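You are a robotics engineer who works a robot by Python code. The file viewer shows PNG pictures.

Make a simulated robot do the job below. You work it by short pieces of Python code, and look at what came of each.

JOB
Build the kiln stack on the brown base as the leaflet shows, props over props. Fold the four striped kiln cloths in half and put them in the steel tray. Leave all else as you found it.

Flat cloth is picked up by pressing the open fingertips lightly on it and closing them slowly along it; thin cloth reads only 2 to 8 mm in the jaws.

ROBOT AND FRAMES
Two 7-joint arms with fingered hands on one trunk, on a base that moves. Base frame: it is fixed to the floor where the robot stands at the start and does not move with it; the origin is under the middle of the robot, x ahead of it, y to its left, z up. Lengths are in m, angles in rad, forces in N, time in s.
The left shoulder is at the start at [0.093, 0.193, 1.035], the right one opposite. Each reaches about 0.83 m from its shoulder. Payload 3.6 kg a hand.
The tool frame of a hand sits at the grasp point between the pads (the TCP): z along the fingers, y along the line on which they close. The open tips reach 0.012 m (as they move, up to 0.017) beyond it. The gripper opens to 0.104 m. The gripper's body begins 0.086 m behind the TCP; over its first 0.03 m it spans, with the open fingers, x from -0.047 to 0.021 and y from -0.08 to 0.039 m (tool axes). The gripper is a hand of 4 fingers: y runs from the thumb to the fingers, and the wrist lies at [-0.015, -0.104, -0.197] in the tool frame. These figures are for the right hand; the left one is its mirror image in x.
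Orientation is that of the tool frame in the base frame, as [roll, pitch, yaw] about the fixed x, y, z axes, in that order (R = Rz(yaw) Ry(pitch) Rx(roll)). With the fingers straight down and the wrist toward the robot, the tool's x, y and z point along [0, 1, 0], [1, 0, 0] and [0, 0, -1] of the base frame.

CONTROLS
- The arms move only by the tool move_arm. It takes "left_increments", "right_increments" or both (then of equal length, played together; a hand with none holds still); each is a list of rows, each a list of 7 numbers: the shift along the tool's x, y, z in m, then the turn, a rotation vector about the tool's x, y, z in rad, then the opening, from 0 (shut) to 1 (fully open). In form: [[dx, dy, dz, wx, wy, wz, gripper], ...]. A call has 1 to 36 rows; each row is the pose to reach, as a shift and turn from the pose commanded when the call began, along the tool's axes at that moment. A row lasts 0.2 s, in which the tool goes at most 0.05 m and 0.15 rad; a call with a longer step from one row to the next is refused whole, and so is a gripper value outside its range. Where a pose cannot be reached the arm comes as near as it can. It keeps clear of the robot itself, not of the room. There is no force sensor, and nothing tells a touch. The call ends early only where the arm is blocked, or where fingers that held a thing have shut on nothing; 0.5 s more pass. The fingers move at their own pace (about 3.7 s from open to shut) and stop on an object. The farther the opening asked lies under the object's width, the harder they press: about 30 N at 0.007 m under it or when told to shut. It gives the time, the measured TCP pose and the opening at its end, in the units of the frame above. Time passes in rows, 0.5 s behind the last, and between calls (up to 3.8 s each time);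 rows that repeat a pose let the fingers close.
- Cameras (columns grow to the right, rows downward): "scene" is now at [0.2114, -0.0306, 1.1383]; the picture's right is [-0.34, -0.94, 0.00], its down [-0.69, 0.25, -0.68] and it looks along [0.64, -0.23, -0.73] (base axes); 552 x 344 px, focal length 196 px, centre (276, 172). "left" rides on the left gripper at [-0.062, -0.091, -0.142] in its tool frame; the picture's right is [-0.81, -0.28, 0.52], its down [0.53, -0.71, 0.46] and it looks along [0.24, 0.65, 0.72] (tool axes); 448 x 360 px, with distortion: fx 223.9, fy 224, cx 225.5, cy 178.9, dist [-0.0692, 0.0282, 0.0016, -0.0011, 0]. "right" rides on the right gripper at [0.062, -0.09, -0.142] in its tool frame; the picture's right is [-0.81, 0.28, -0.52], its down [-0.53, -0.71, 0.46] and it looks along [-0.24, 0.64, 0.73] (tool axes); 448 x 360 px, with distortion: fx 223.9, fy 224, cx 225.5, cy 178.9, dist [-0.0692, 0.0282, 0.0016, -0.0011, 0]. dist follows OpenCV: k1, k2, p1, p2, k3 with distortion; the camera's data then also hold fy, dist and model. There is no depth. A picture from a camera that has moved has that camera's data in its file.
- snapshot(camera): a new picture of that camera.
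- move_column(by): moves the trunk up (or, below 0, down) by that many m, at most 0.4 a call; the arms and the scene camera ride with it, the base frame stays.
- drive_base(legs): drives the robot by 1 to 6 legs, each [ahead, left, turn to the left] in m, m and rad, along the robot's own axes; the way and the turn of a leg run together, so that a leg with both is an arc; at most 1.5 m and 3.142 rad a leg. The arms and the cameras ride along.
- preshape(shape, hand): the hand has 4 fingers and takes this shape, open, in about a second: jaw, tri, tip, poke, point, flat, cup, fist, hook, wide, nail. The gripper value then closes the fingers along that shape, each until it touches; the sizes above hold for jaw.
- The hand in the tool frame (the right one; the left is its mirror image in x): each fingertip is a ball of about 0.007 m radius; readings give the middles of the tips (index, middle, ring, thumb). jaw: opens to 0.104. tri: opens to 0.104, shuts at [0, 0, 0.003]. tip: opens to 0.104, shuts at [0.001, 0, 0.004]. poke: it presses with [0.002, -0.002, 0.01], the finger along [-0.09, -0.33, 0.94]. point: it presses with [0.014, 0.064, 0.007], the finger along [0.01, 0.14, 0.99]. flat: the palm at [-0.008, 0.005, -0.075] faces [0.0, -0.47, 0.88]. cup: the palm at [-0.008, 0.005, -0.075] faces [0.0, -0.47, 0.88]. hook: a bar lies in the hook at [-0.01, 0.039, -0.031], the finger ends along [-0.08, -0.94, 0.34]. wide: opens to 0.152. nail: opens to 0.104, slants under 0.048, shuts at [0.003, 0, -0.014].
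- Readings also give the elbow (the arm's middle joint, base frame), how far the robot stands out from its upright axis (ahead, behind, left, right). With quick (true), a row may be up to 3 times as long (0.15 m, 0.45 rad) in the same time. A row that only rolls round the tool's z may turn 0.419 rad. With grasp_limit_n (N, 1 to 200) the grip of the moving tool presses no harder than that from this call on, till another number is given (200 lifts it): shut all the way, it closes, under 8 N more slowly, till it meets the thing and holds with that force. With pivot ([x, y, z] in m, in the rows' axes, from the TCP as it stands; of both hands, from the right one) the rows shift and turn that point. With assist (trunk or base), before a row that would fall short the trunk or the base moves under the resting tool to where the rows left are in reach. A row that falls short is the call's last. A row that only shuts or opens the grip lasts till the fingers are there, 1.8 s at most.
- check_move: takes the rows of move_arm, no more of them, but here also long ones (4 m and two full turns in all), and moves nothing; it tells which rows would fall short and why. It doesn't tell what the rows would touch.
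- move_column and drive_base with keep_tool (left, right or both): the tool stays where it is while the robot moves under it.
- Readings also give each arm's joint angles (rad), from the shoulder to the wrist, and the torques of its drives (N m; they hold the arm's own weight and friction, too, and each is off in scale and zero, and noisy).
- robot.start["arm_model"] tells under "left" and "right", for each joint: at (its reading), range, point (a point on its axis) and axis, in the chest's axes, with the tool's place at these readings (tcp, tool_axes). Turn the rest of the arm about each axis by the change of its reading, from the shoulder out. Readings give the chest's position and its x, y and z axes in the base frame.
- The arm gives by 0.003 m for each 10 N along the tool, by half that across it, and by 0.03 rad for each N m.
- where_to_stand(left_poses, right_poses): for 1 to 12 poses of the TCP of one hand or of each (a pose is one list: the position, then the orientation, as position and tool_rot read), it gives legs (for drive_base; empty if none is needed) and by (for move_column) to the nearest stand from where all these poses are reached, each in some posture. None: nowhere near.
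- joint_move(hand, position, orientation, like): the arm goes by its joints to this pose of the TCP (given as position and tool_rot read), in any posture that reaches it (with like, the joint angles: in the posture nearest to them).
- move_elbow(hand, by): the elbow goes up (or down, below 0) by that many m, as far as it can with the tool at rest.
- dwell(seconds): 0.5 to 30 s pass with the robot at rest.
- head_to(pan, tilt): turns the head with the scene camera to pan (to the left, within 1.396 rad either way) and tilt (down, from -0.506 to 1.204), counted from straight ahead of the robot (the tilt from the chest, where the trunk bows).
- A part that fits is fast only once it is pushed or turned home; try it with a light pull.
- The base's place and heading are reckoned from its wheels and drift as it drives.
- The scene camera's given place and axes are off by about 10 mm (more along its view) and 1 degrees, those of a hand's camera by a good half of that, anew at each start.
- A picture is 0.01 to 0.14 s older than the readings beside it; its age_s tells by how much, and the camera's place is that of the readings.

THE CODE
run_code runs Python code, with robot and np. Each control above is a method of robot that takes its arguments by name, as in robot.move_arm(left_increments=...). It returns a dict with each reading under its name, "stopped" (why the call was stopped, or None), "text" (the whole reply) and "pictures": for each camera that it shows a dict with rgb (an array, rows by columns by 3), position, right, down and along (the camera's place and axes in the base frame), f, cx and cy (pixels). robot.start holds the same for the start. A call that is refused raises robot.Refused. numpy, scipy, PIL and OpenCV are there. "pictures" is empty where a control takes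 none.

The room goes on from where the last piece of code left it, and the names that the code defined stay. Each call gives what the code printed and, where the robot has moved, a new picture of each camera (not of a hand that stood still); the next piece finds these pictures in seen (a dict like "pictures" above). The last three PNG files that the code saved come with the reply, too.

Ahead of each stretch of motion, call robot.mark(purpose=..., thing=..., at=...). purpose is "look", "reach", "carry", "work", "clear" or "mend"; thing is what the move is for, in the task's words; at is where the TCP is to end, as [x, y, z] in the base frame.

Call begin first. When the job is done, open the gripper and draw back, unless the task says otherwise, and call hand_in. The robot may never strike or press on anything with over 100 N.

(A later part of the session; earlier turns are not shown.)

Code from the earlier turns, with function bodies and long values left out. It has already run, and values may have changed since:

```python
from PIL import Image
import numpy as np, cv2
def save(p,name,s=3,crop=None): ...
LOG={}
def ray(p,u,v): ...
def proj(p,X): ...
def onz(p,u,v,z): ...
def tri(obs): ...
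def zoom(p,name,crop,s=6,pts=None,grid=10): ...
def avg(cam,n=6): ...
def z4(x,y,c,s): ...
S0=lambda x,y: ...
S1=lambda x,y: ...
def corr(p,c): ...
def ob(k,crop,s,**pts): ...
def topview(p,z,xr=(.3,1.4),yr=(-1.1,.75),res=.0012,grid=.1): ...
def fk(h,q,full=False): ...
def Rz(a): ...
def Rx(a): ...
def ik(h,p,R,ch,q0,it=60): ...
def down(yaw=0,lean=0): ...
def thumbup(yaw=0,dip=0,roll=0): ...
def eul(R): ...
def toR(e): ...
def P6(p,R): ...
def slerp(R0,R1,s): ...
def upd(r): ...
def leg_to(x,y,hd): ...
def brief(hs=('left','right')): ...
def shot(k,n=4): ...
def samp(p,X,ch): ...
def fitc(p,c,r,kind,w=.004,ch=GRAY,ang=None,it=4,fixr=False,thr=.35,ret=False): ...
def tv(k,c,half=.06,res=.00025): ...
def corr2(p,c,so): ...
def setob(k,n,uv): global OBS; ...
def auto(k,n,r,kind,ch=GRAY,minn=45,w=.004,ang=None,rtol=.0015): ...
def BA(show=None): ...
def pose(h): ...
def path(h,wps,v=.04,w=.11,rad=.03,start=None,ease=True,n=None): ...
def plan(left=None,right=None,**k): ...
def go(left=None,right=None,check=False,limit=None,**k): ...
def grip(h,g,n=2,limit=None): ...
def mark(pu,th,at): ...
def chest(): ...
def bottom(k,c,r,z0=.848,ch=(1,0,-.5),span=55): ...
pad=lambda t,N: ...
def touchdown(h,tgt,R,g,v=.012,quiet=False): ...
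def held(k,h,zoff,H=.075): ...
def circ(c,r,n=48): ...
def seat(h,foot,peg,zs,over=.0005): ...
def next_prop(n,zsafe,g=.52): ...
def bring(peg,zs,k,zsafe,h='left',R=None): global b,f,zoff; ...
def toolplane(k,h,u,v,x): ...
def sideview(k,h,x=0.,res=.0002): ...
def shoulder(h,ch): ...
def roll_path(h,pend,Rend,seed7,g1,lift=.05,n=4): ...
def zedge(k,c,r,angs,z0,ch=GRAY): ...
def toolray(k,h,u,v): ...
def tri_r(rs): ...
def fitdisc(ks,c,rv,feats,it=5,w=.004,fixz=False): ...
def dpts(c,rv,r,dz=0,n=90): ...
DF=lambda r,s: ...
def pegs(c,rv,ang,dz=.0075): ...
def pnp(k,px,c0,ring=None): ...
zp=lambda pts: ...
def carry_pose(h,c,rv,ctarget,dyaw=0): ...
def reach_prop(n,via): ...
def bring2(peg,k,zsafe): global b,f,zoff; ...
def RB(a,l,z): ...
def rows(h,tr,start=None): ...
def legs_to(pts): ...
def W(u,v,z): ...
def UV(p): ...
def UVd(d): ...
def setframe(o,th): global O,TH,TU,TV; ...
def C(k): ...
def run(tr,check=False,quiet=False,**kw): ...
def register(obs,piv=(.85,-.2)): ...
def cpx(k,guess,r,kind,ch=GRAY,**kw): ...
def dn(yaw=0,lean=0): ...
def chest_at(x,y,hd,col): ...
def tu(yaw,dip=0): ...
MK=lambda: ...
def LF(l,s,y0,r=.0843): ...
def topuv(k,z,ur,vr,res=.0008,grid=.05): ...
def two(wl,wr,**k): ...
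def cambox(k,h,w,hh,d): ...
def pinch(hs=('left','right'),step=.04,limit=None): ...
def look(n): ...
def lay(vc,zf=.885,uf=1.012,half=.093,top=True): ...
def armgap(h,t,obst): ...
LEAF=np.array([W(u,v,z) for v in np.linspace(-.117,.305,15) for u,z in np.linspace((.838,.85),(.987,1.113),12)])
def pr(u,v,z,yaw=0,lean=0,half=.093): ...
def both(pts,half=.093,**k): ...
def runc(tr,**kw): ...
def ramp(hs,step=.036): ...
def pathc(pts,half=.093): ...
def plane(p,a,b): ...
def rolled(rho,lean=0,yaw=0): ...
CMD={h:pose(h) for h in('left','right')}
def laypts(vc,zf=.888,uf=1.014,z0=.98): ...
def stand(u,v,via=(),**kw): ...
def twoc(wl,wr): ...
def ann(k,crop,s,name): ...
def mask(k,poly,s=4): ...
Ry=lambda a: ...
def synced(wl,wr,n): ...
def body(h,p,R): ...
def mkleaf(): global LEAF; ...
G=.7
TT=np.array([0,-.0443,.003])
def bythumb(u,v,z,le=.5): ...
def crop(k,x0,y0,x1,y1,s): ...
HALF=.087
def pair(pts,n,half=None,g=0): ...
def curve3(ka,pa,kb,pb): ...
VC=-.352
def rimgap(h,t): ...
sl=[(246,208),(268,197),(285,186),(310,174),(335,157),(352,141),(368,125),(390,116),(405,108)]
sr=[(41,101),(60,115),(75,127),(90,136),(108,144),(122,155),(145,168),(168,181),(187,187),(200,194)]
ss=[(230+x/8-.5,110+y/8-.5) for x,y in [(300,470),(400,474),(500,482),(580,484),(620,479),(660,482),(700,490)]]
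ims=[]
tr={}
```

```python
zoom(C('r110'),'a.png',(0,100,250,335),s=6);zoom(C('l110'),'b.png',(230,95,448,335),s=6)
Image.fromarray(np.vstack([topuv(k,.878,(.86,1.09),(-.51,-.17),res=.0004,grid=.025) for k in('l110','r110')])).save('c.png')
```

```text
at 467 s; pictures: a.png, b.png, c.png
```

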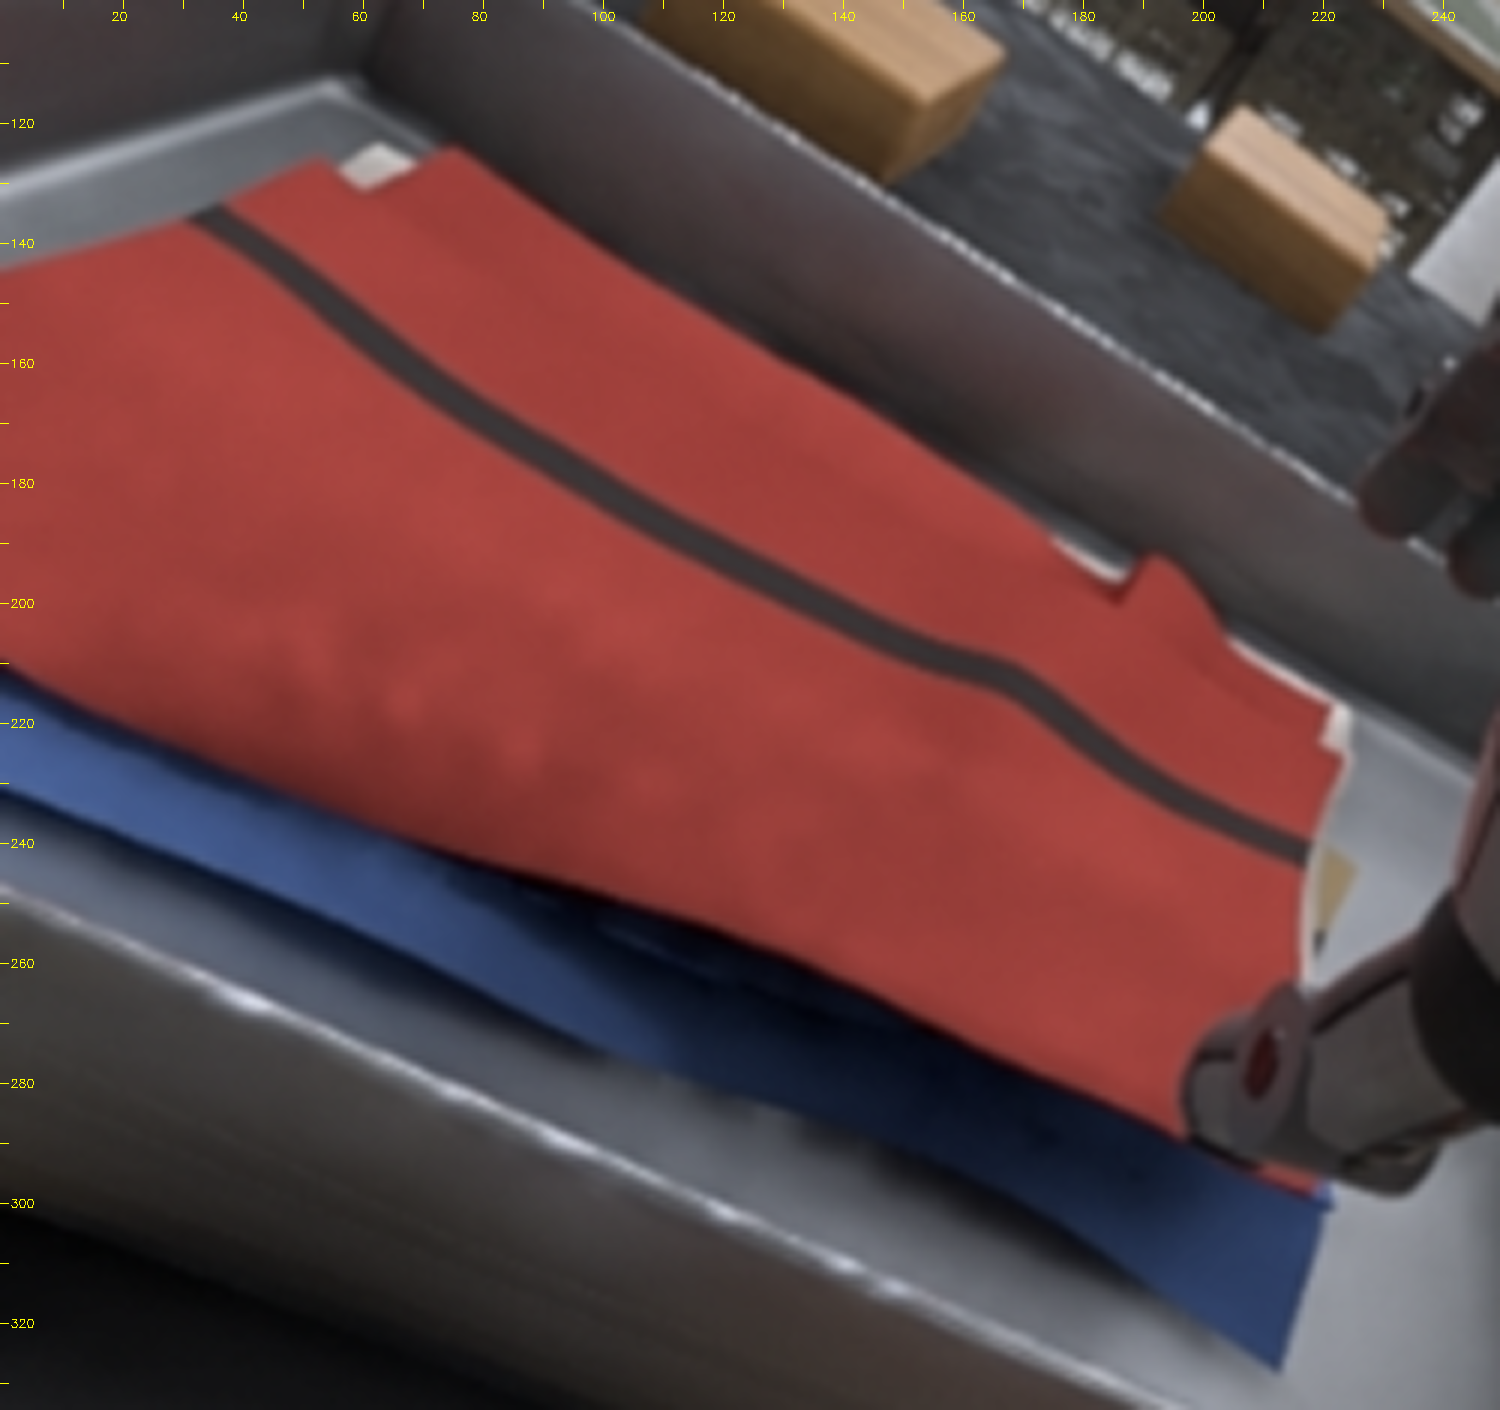

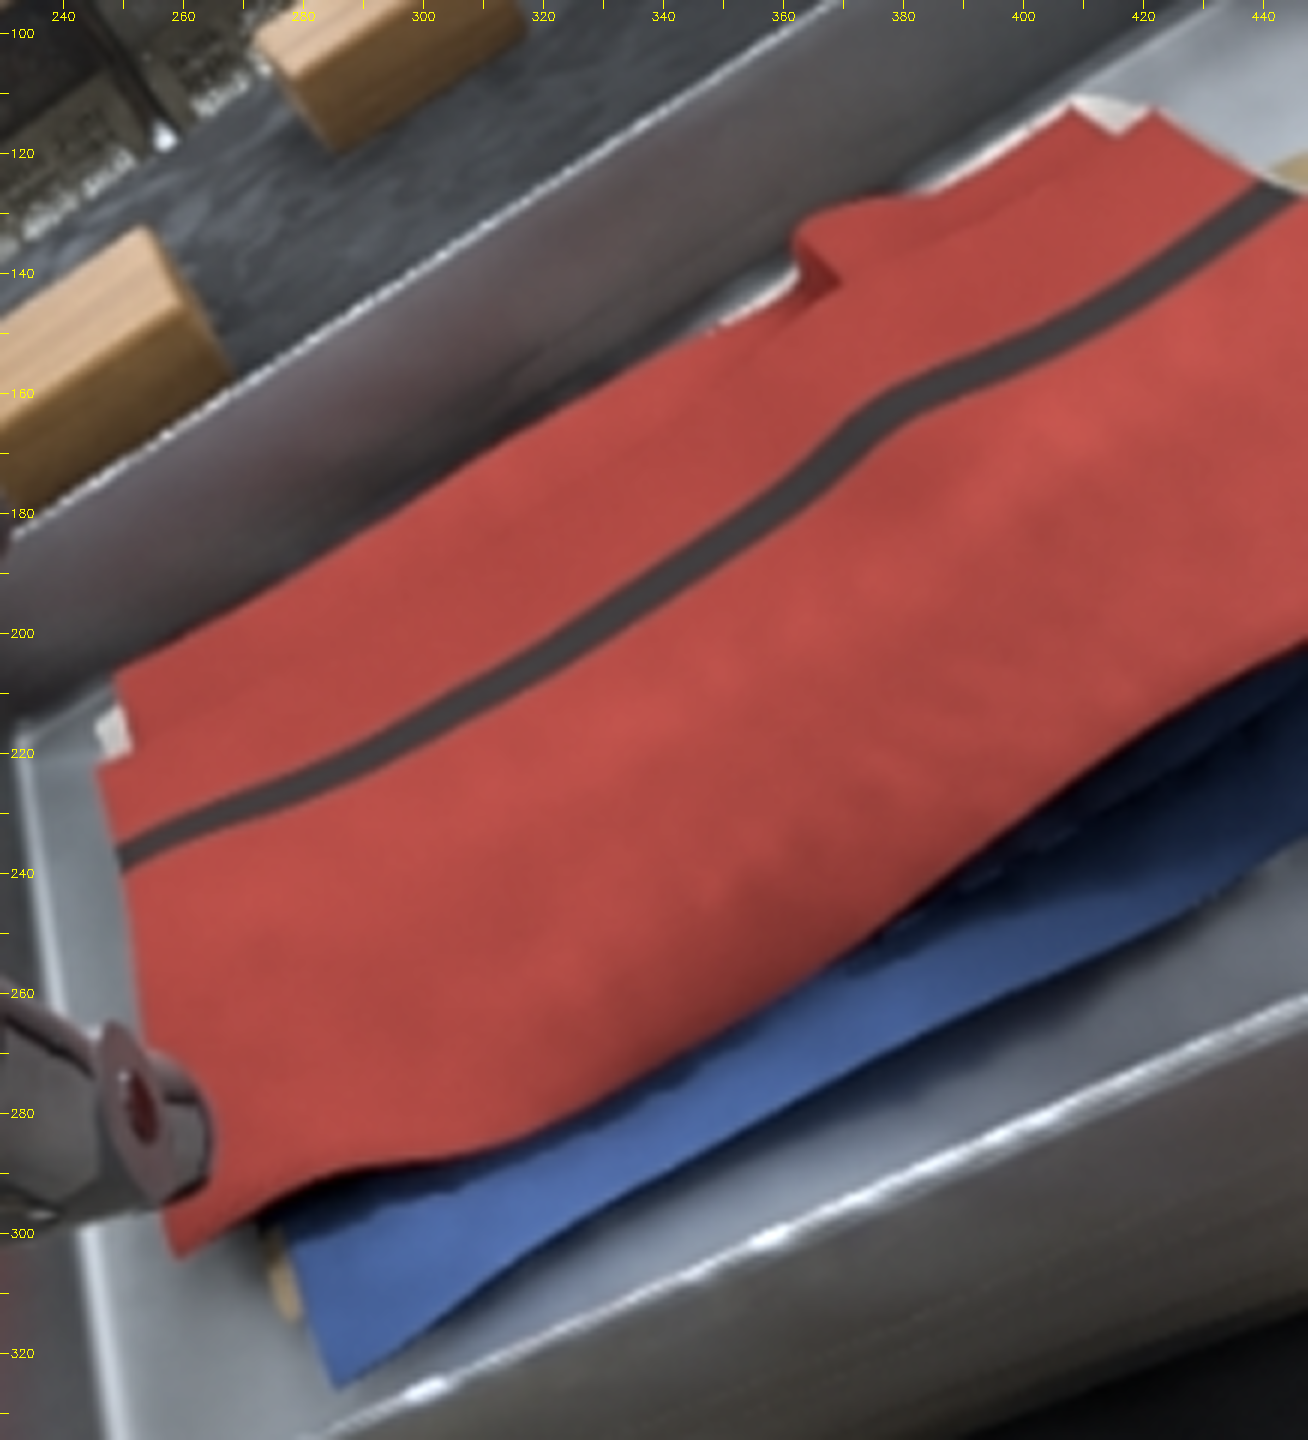

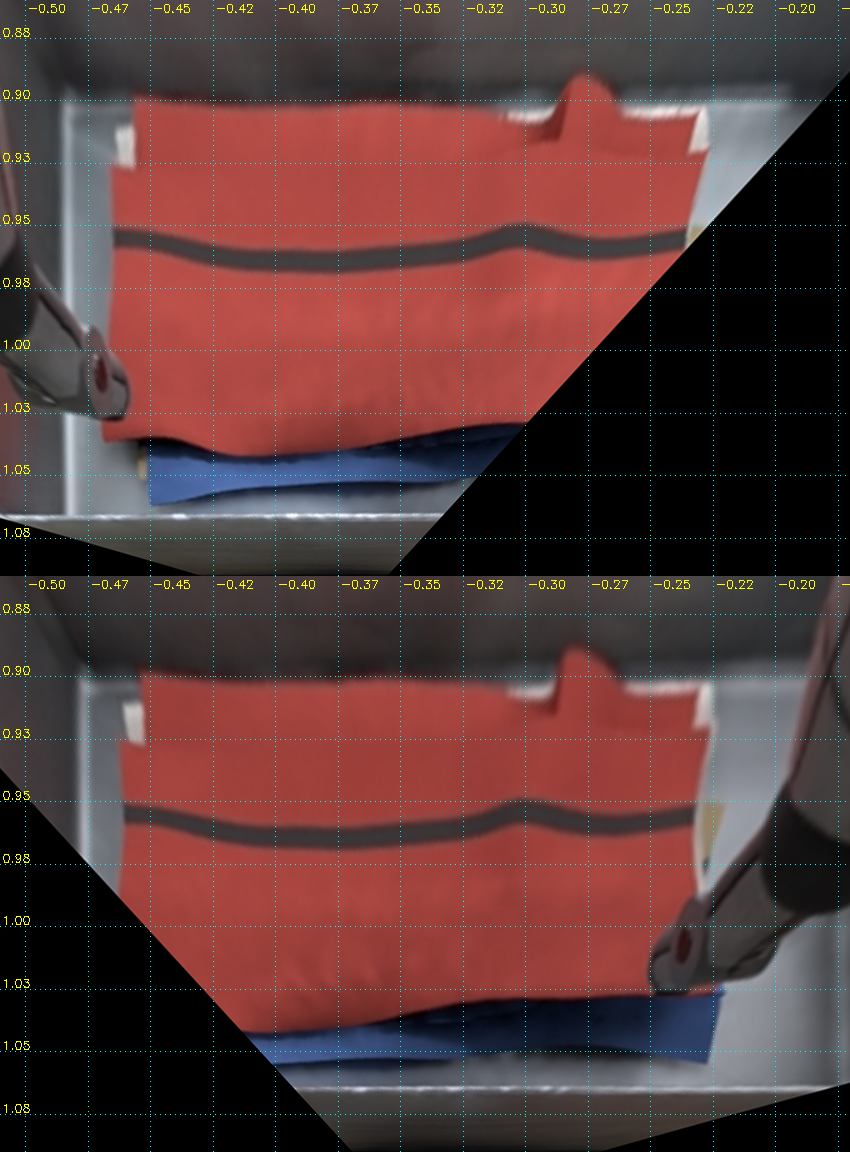

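```python
wl=[(W(1.05,-.455,1.02),dn(0,.3),.85,.03),(W(1.15,-.53,1.06),dn(0,.2),1,.035)]
wr=[(W(1.05,-.265,1.02),dn(0,.3),.85,.03),(W(1.15,-.20,1.06),dn(0,.2),1,.035)]
tr=twoc(wl,wr);print([float(x[0]) for x in armgap('right',tr['right'],LEAF)])
if run(tr,check=True):
    mark('clear','red kiln cloth',wr[-1][0])
    runc(tr);look(111);zoom(C('s111'),'a.png',(220,55,420,215),s=7)
```

```text
[0.186, 0.183, 0.18, 0.177, 0.177, 0.18, 0.187, 0.19]
left hand would fall short: row 6, 7, 8 (row 6: joint 4 at its end (1 is at the shoulder); short by 0.022 m and 0.017 rad; the last pose is in reach with the trunk moved by -0.2 m; with assist the robot looks for a place from which the rows are in reach)
right hand would fall short: row 6, 7, 8 (row 6: joint 4 at its end (1 is at the shoulder); short by 0.012 m and 0.0 rad; the last pose is in reach with the trunk moved by -0.2 m; with assist the robot looks for a place from which the rows are in reach)
left fingertips at the last pose, as now bent (base frame): [[0.976, -0.725, 1.065], [0.973, -0.741, 1.064], [0.97, -0.758, 1.069], [1.059, -0.747, 1.048]]
right fingertips at the last pose, as now bent (base frame): [[1.037, -0.412, 1.064], [1.04, -0.396, 1.064], [1.043, -0.38, 1.069], [1.122, -0.423, 1.048]]
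at 467 s; pictures: scene
```

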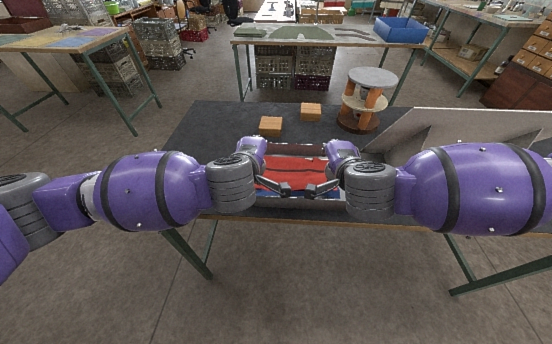

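```python
wl=[(W(1.04,-.455,1.01),dn(0,.28),.85,.03),(W(1.105,-.54,1.06),dn(0,.08),1,.035)]
wr=[(W(1.04,-.265,1.01),dn(0,.28),.85,.03),(W(1.11,-.20,1.06),dn(0,.08),1,.035)]
tr=twoc(wl,wr);print([float(x[0]) for x in armgap('right',tr['right'],LEAF)])
if run(tr,check=True):
    mark('clear','red kiln cloth',wr[-1][0])
    runc(tr);look(111);zoom(C('s111'),'a.png',(220,55,420,215),s=7)
```

```text
[0.185, 0.183, 0.178, 0.171, 0.164, 0.159, 0.158, 0.158]
every row is in reach
t 469.4 None
left [ 1.1054 -0.5401  1.0608] err mm [ 0.4 -0.1  0.8] w 0.0995 [[-0.0059, 0.0547, 0.004], [0.0111, 0.0594, 0.0044], [0.0281, 0.0593, 0.0], [0.0003, -0.0599, 0.0012]]
right [ 1.1108 -0.1993  1.0606] err mm [0.8 0.7 0.6] w 0.0962 [[0.0072, 0.0595, 0.0033], [-0.0101, 0.0591, 0.0045], [-0.0284, 0.0593, 0.0004], [-0.0001, -0.0585, 0.0013]]
at 471 s; pictures: scene, right, left, c.png, a.png
```

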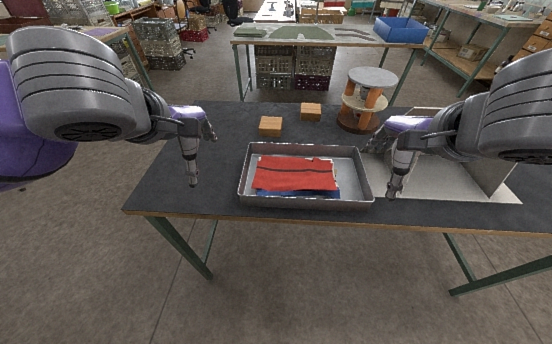

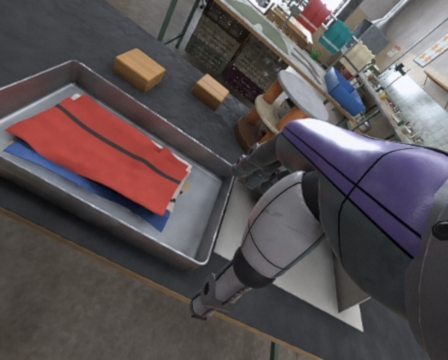

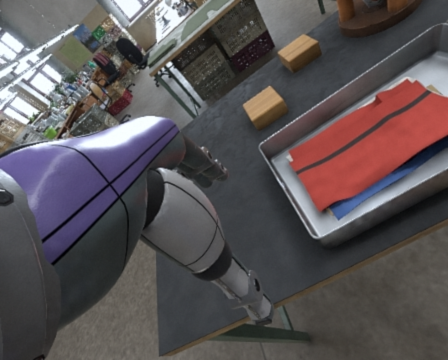

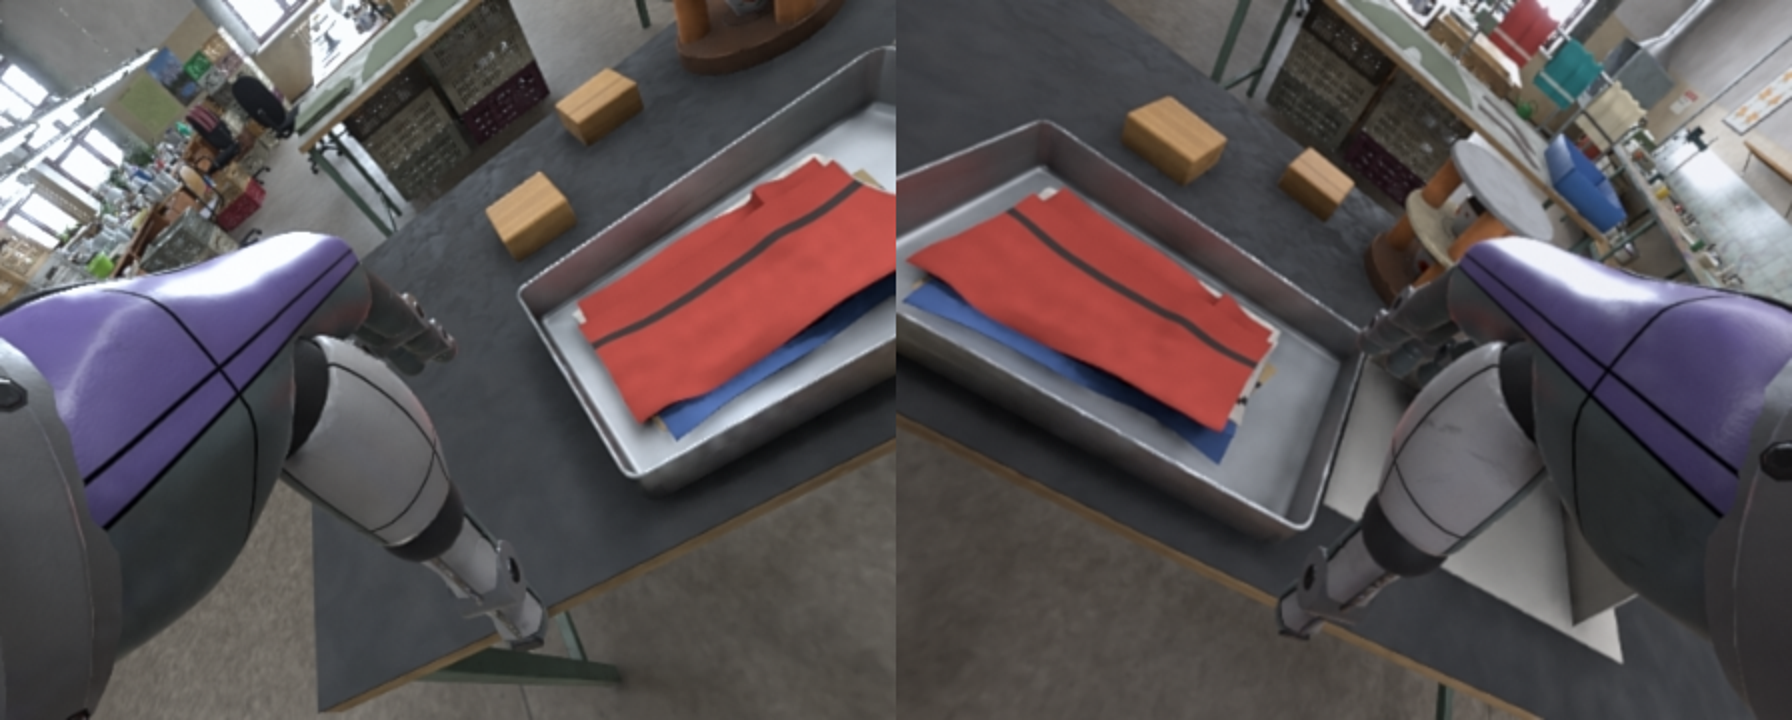

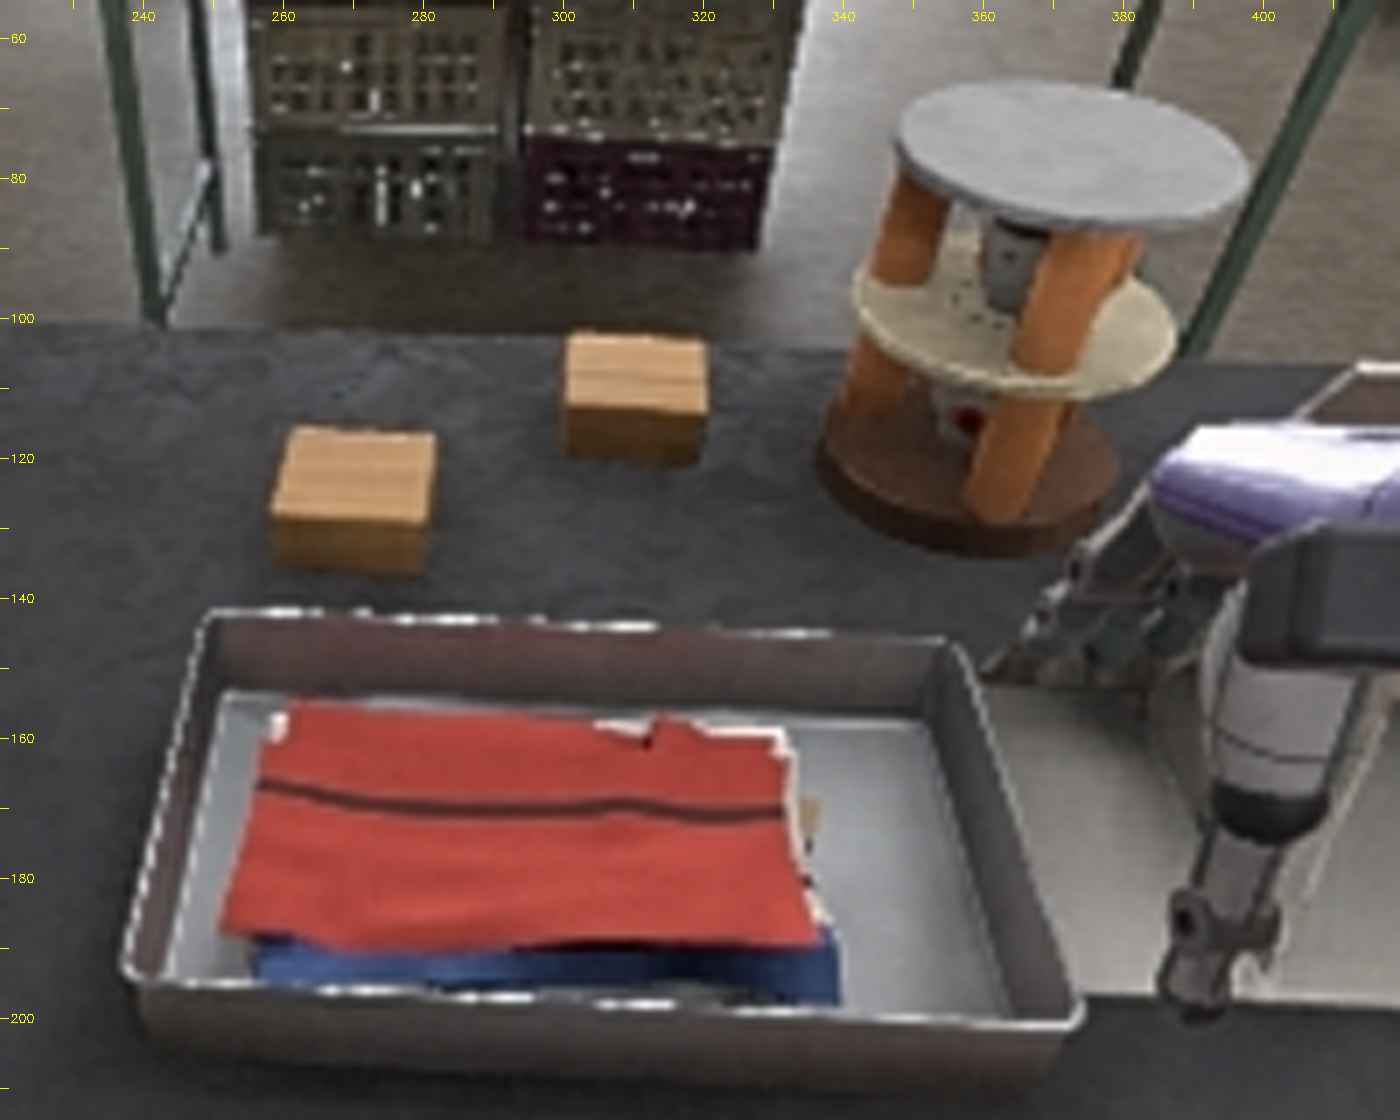

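```python
Image.fromarray(np.vstack([np.hstack([LOG[k]['rgb'] for k in r_]) for r_ in(['s0','s1'],['s2','s96'])])).resize((1656,1032),Image.BICUBIC).save('a.png')
Image.fromarray(np.vstack([np.hstack([LOG[k]['rgb'] for k in r_]) for r_ in(['l3','r3','l4'],['r4','r107','l107'])])).save('b.png')
import glob;print(glob.glob('*.png'))
```

```text
['a.png', 'c.png', 'b.png']
at 471 s; pictures: a.png, b.png
```

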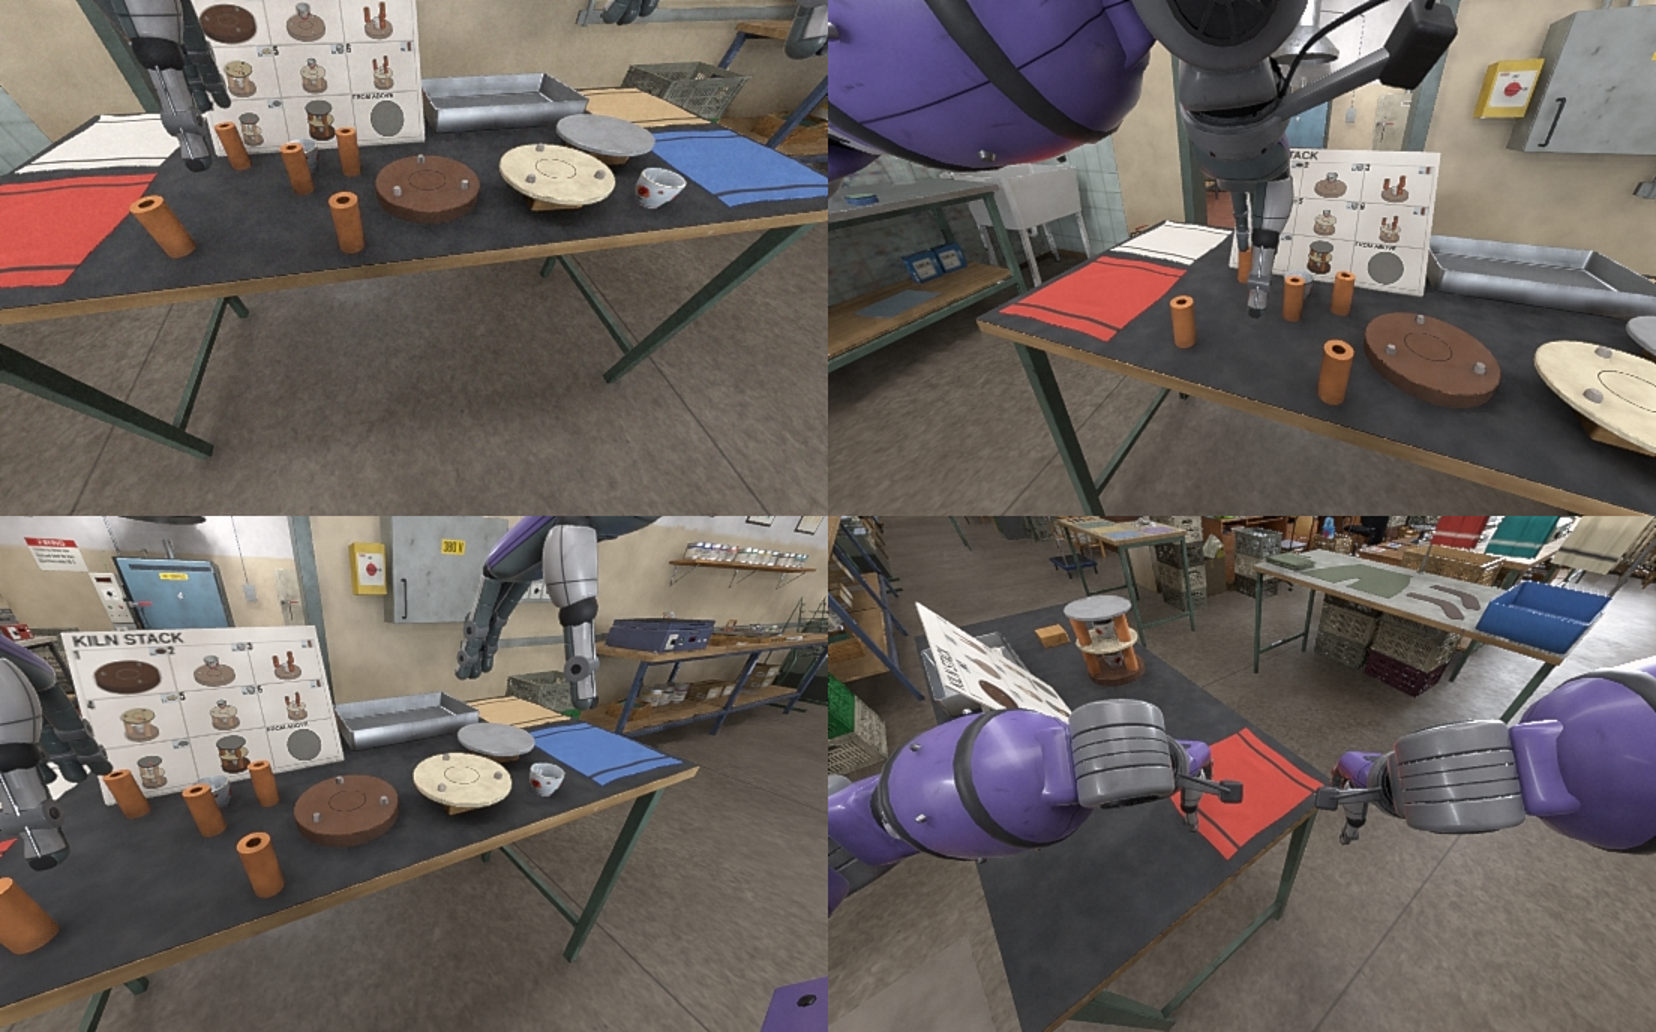

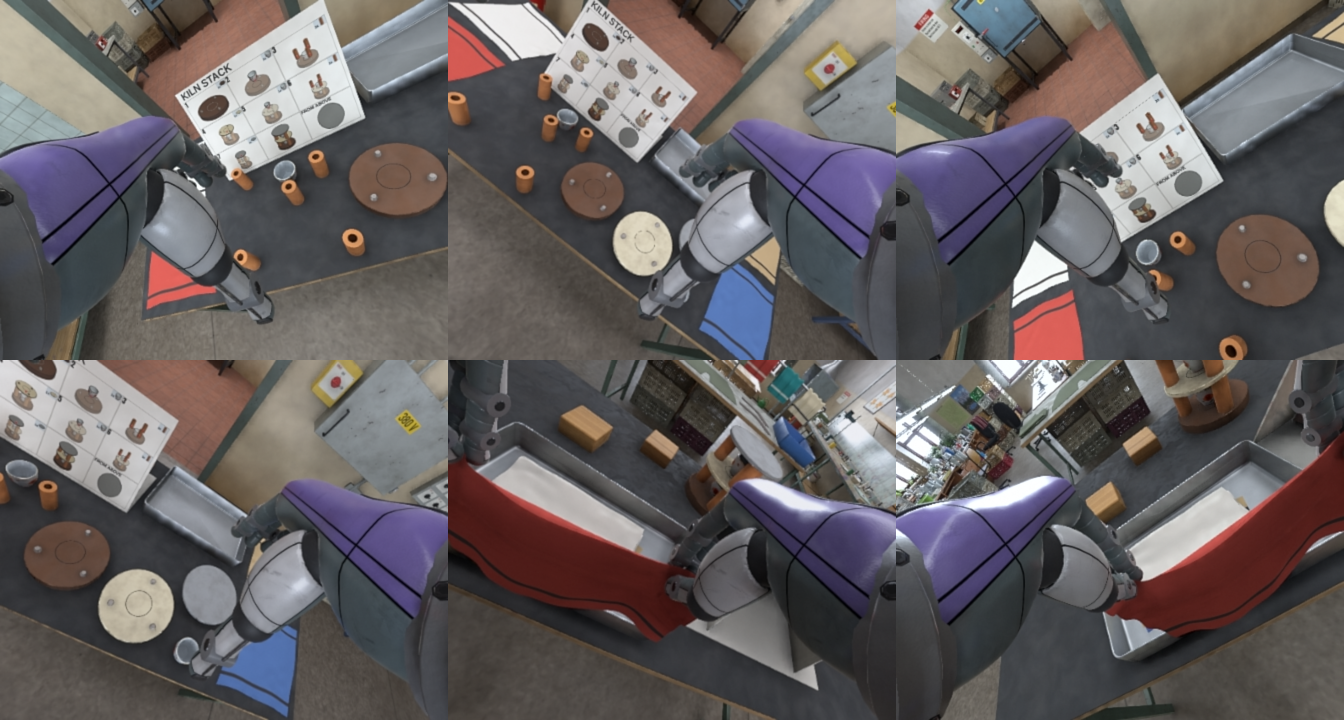

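Request:
hand_in()

```text
Handed in.
```

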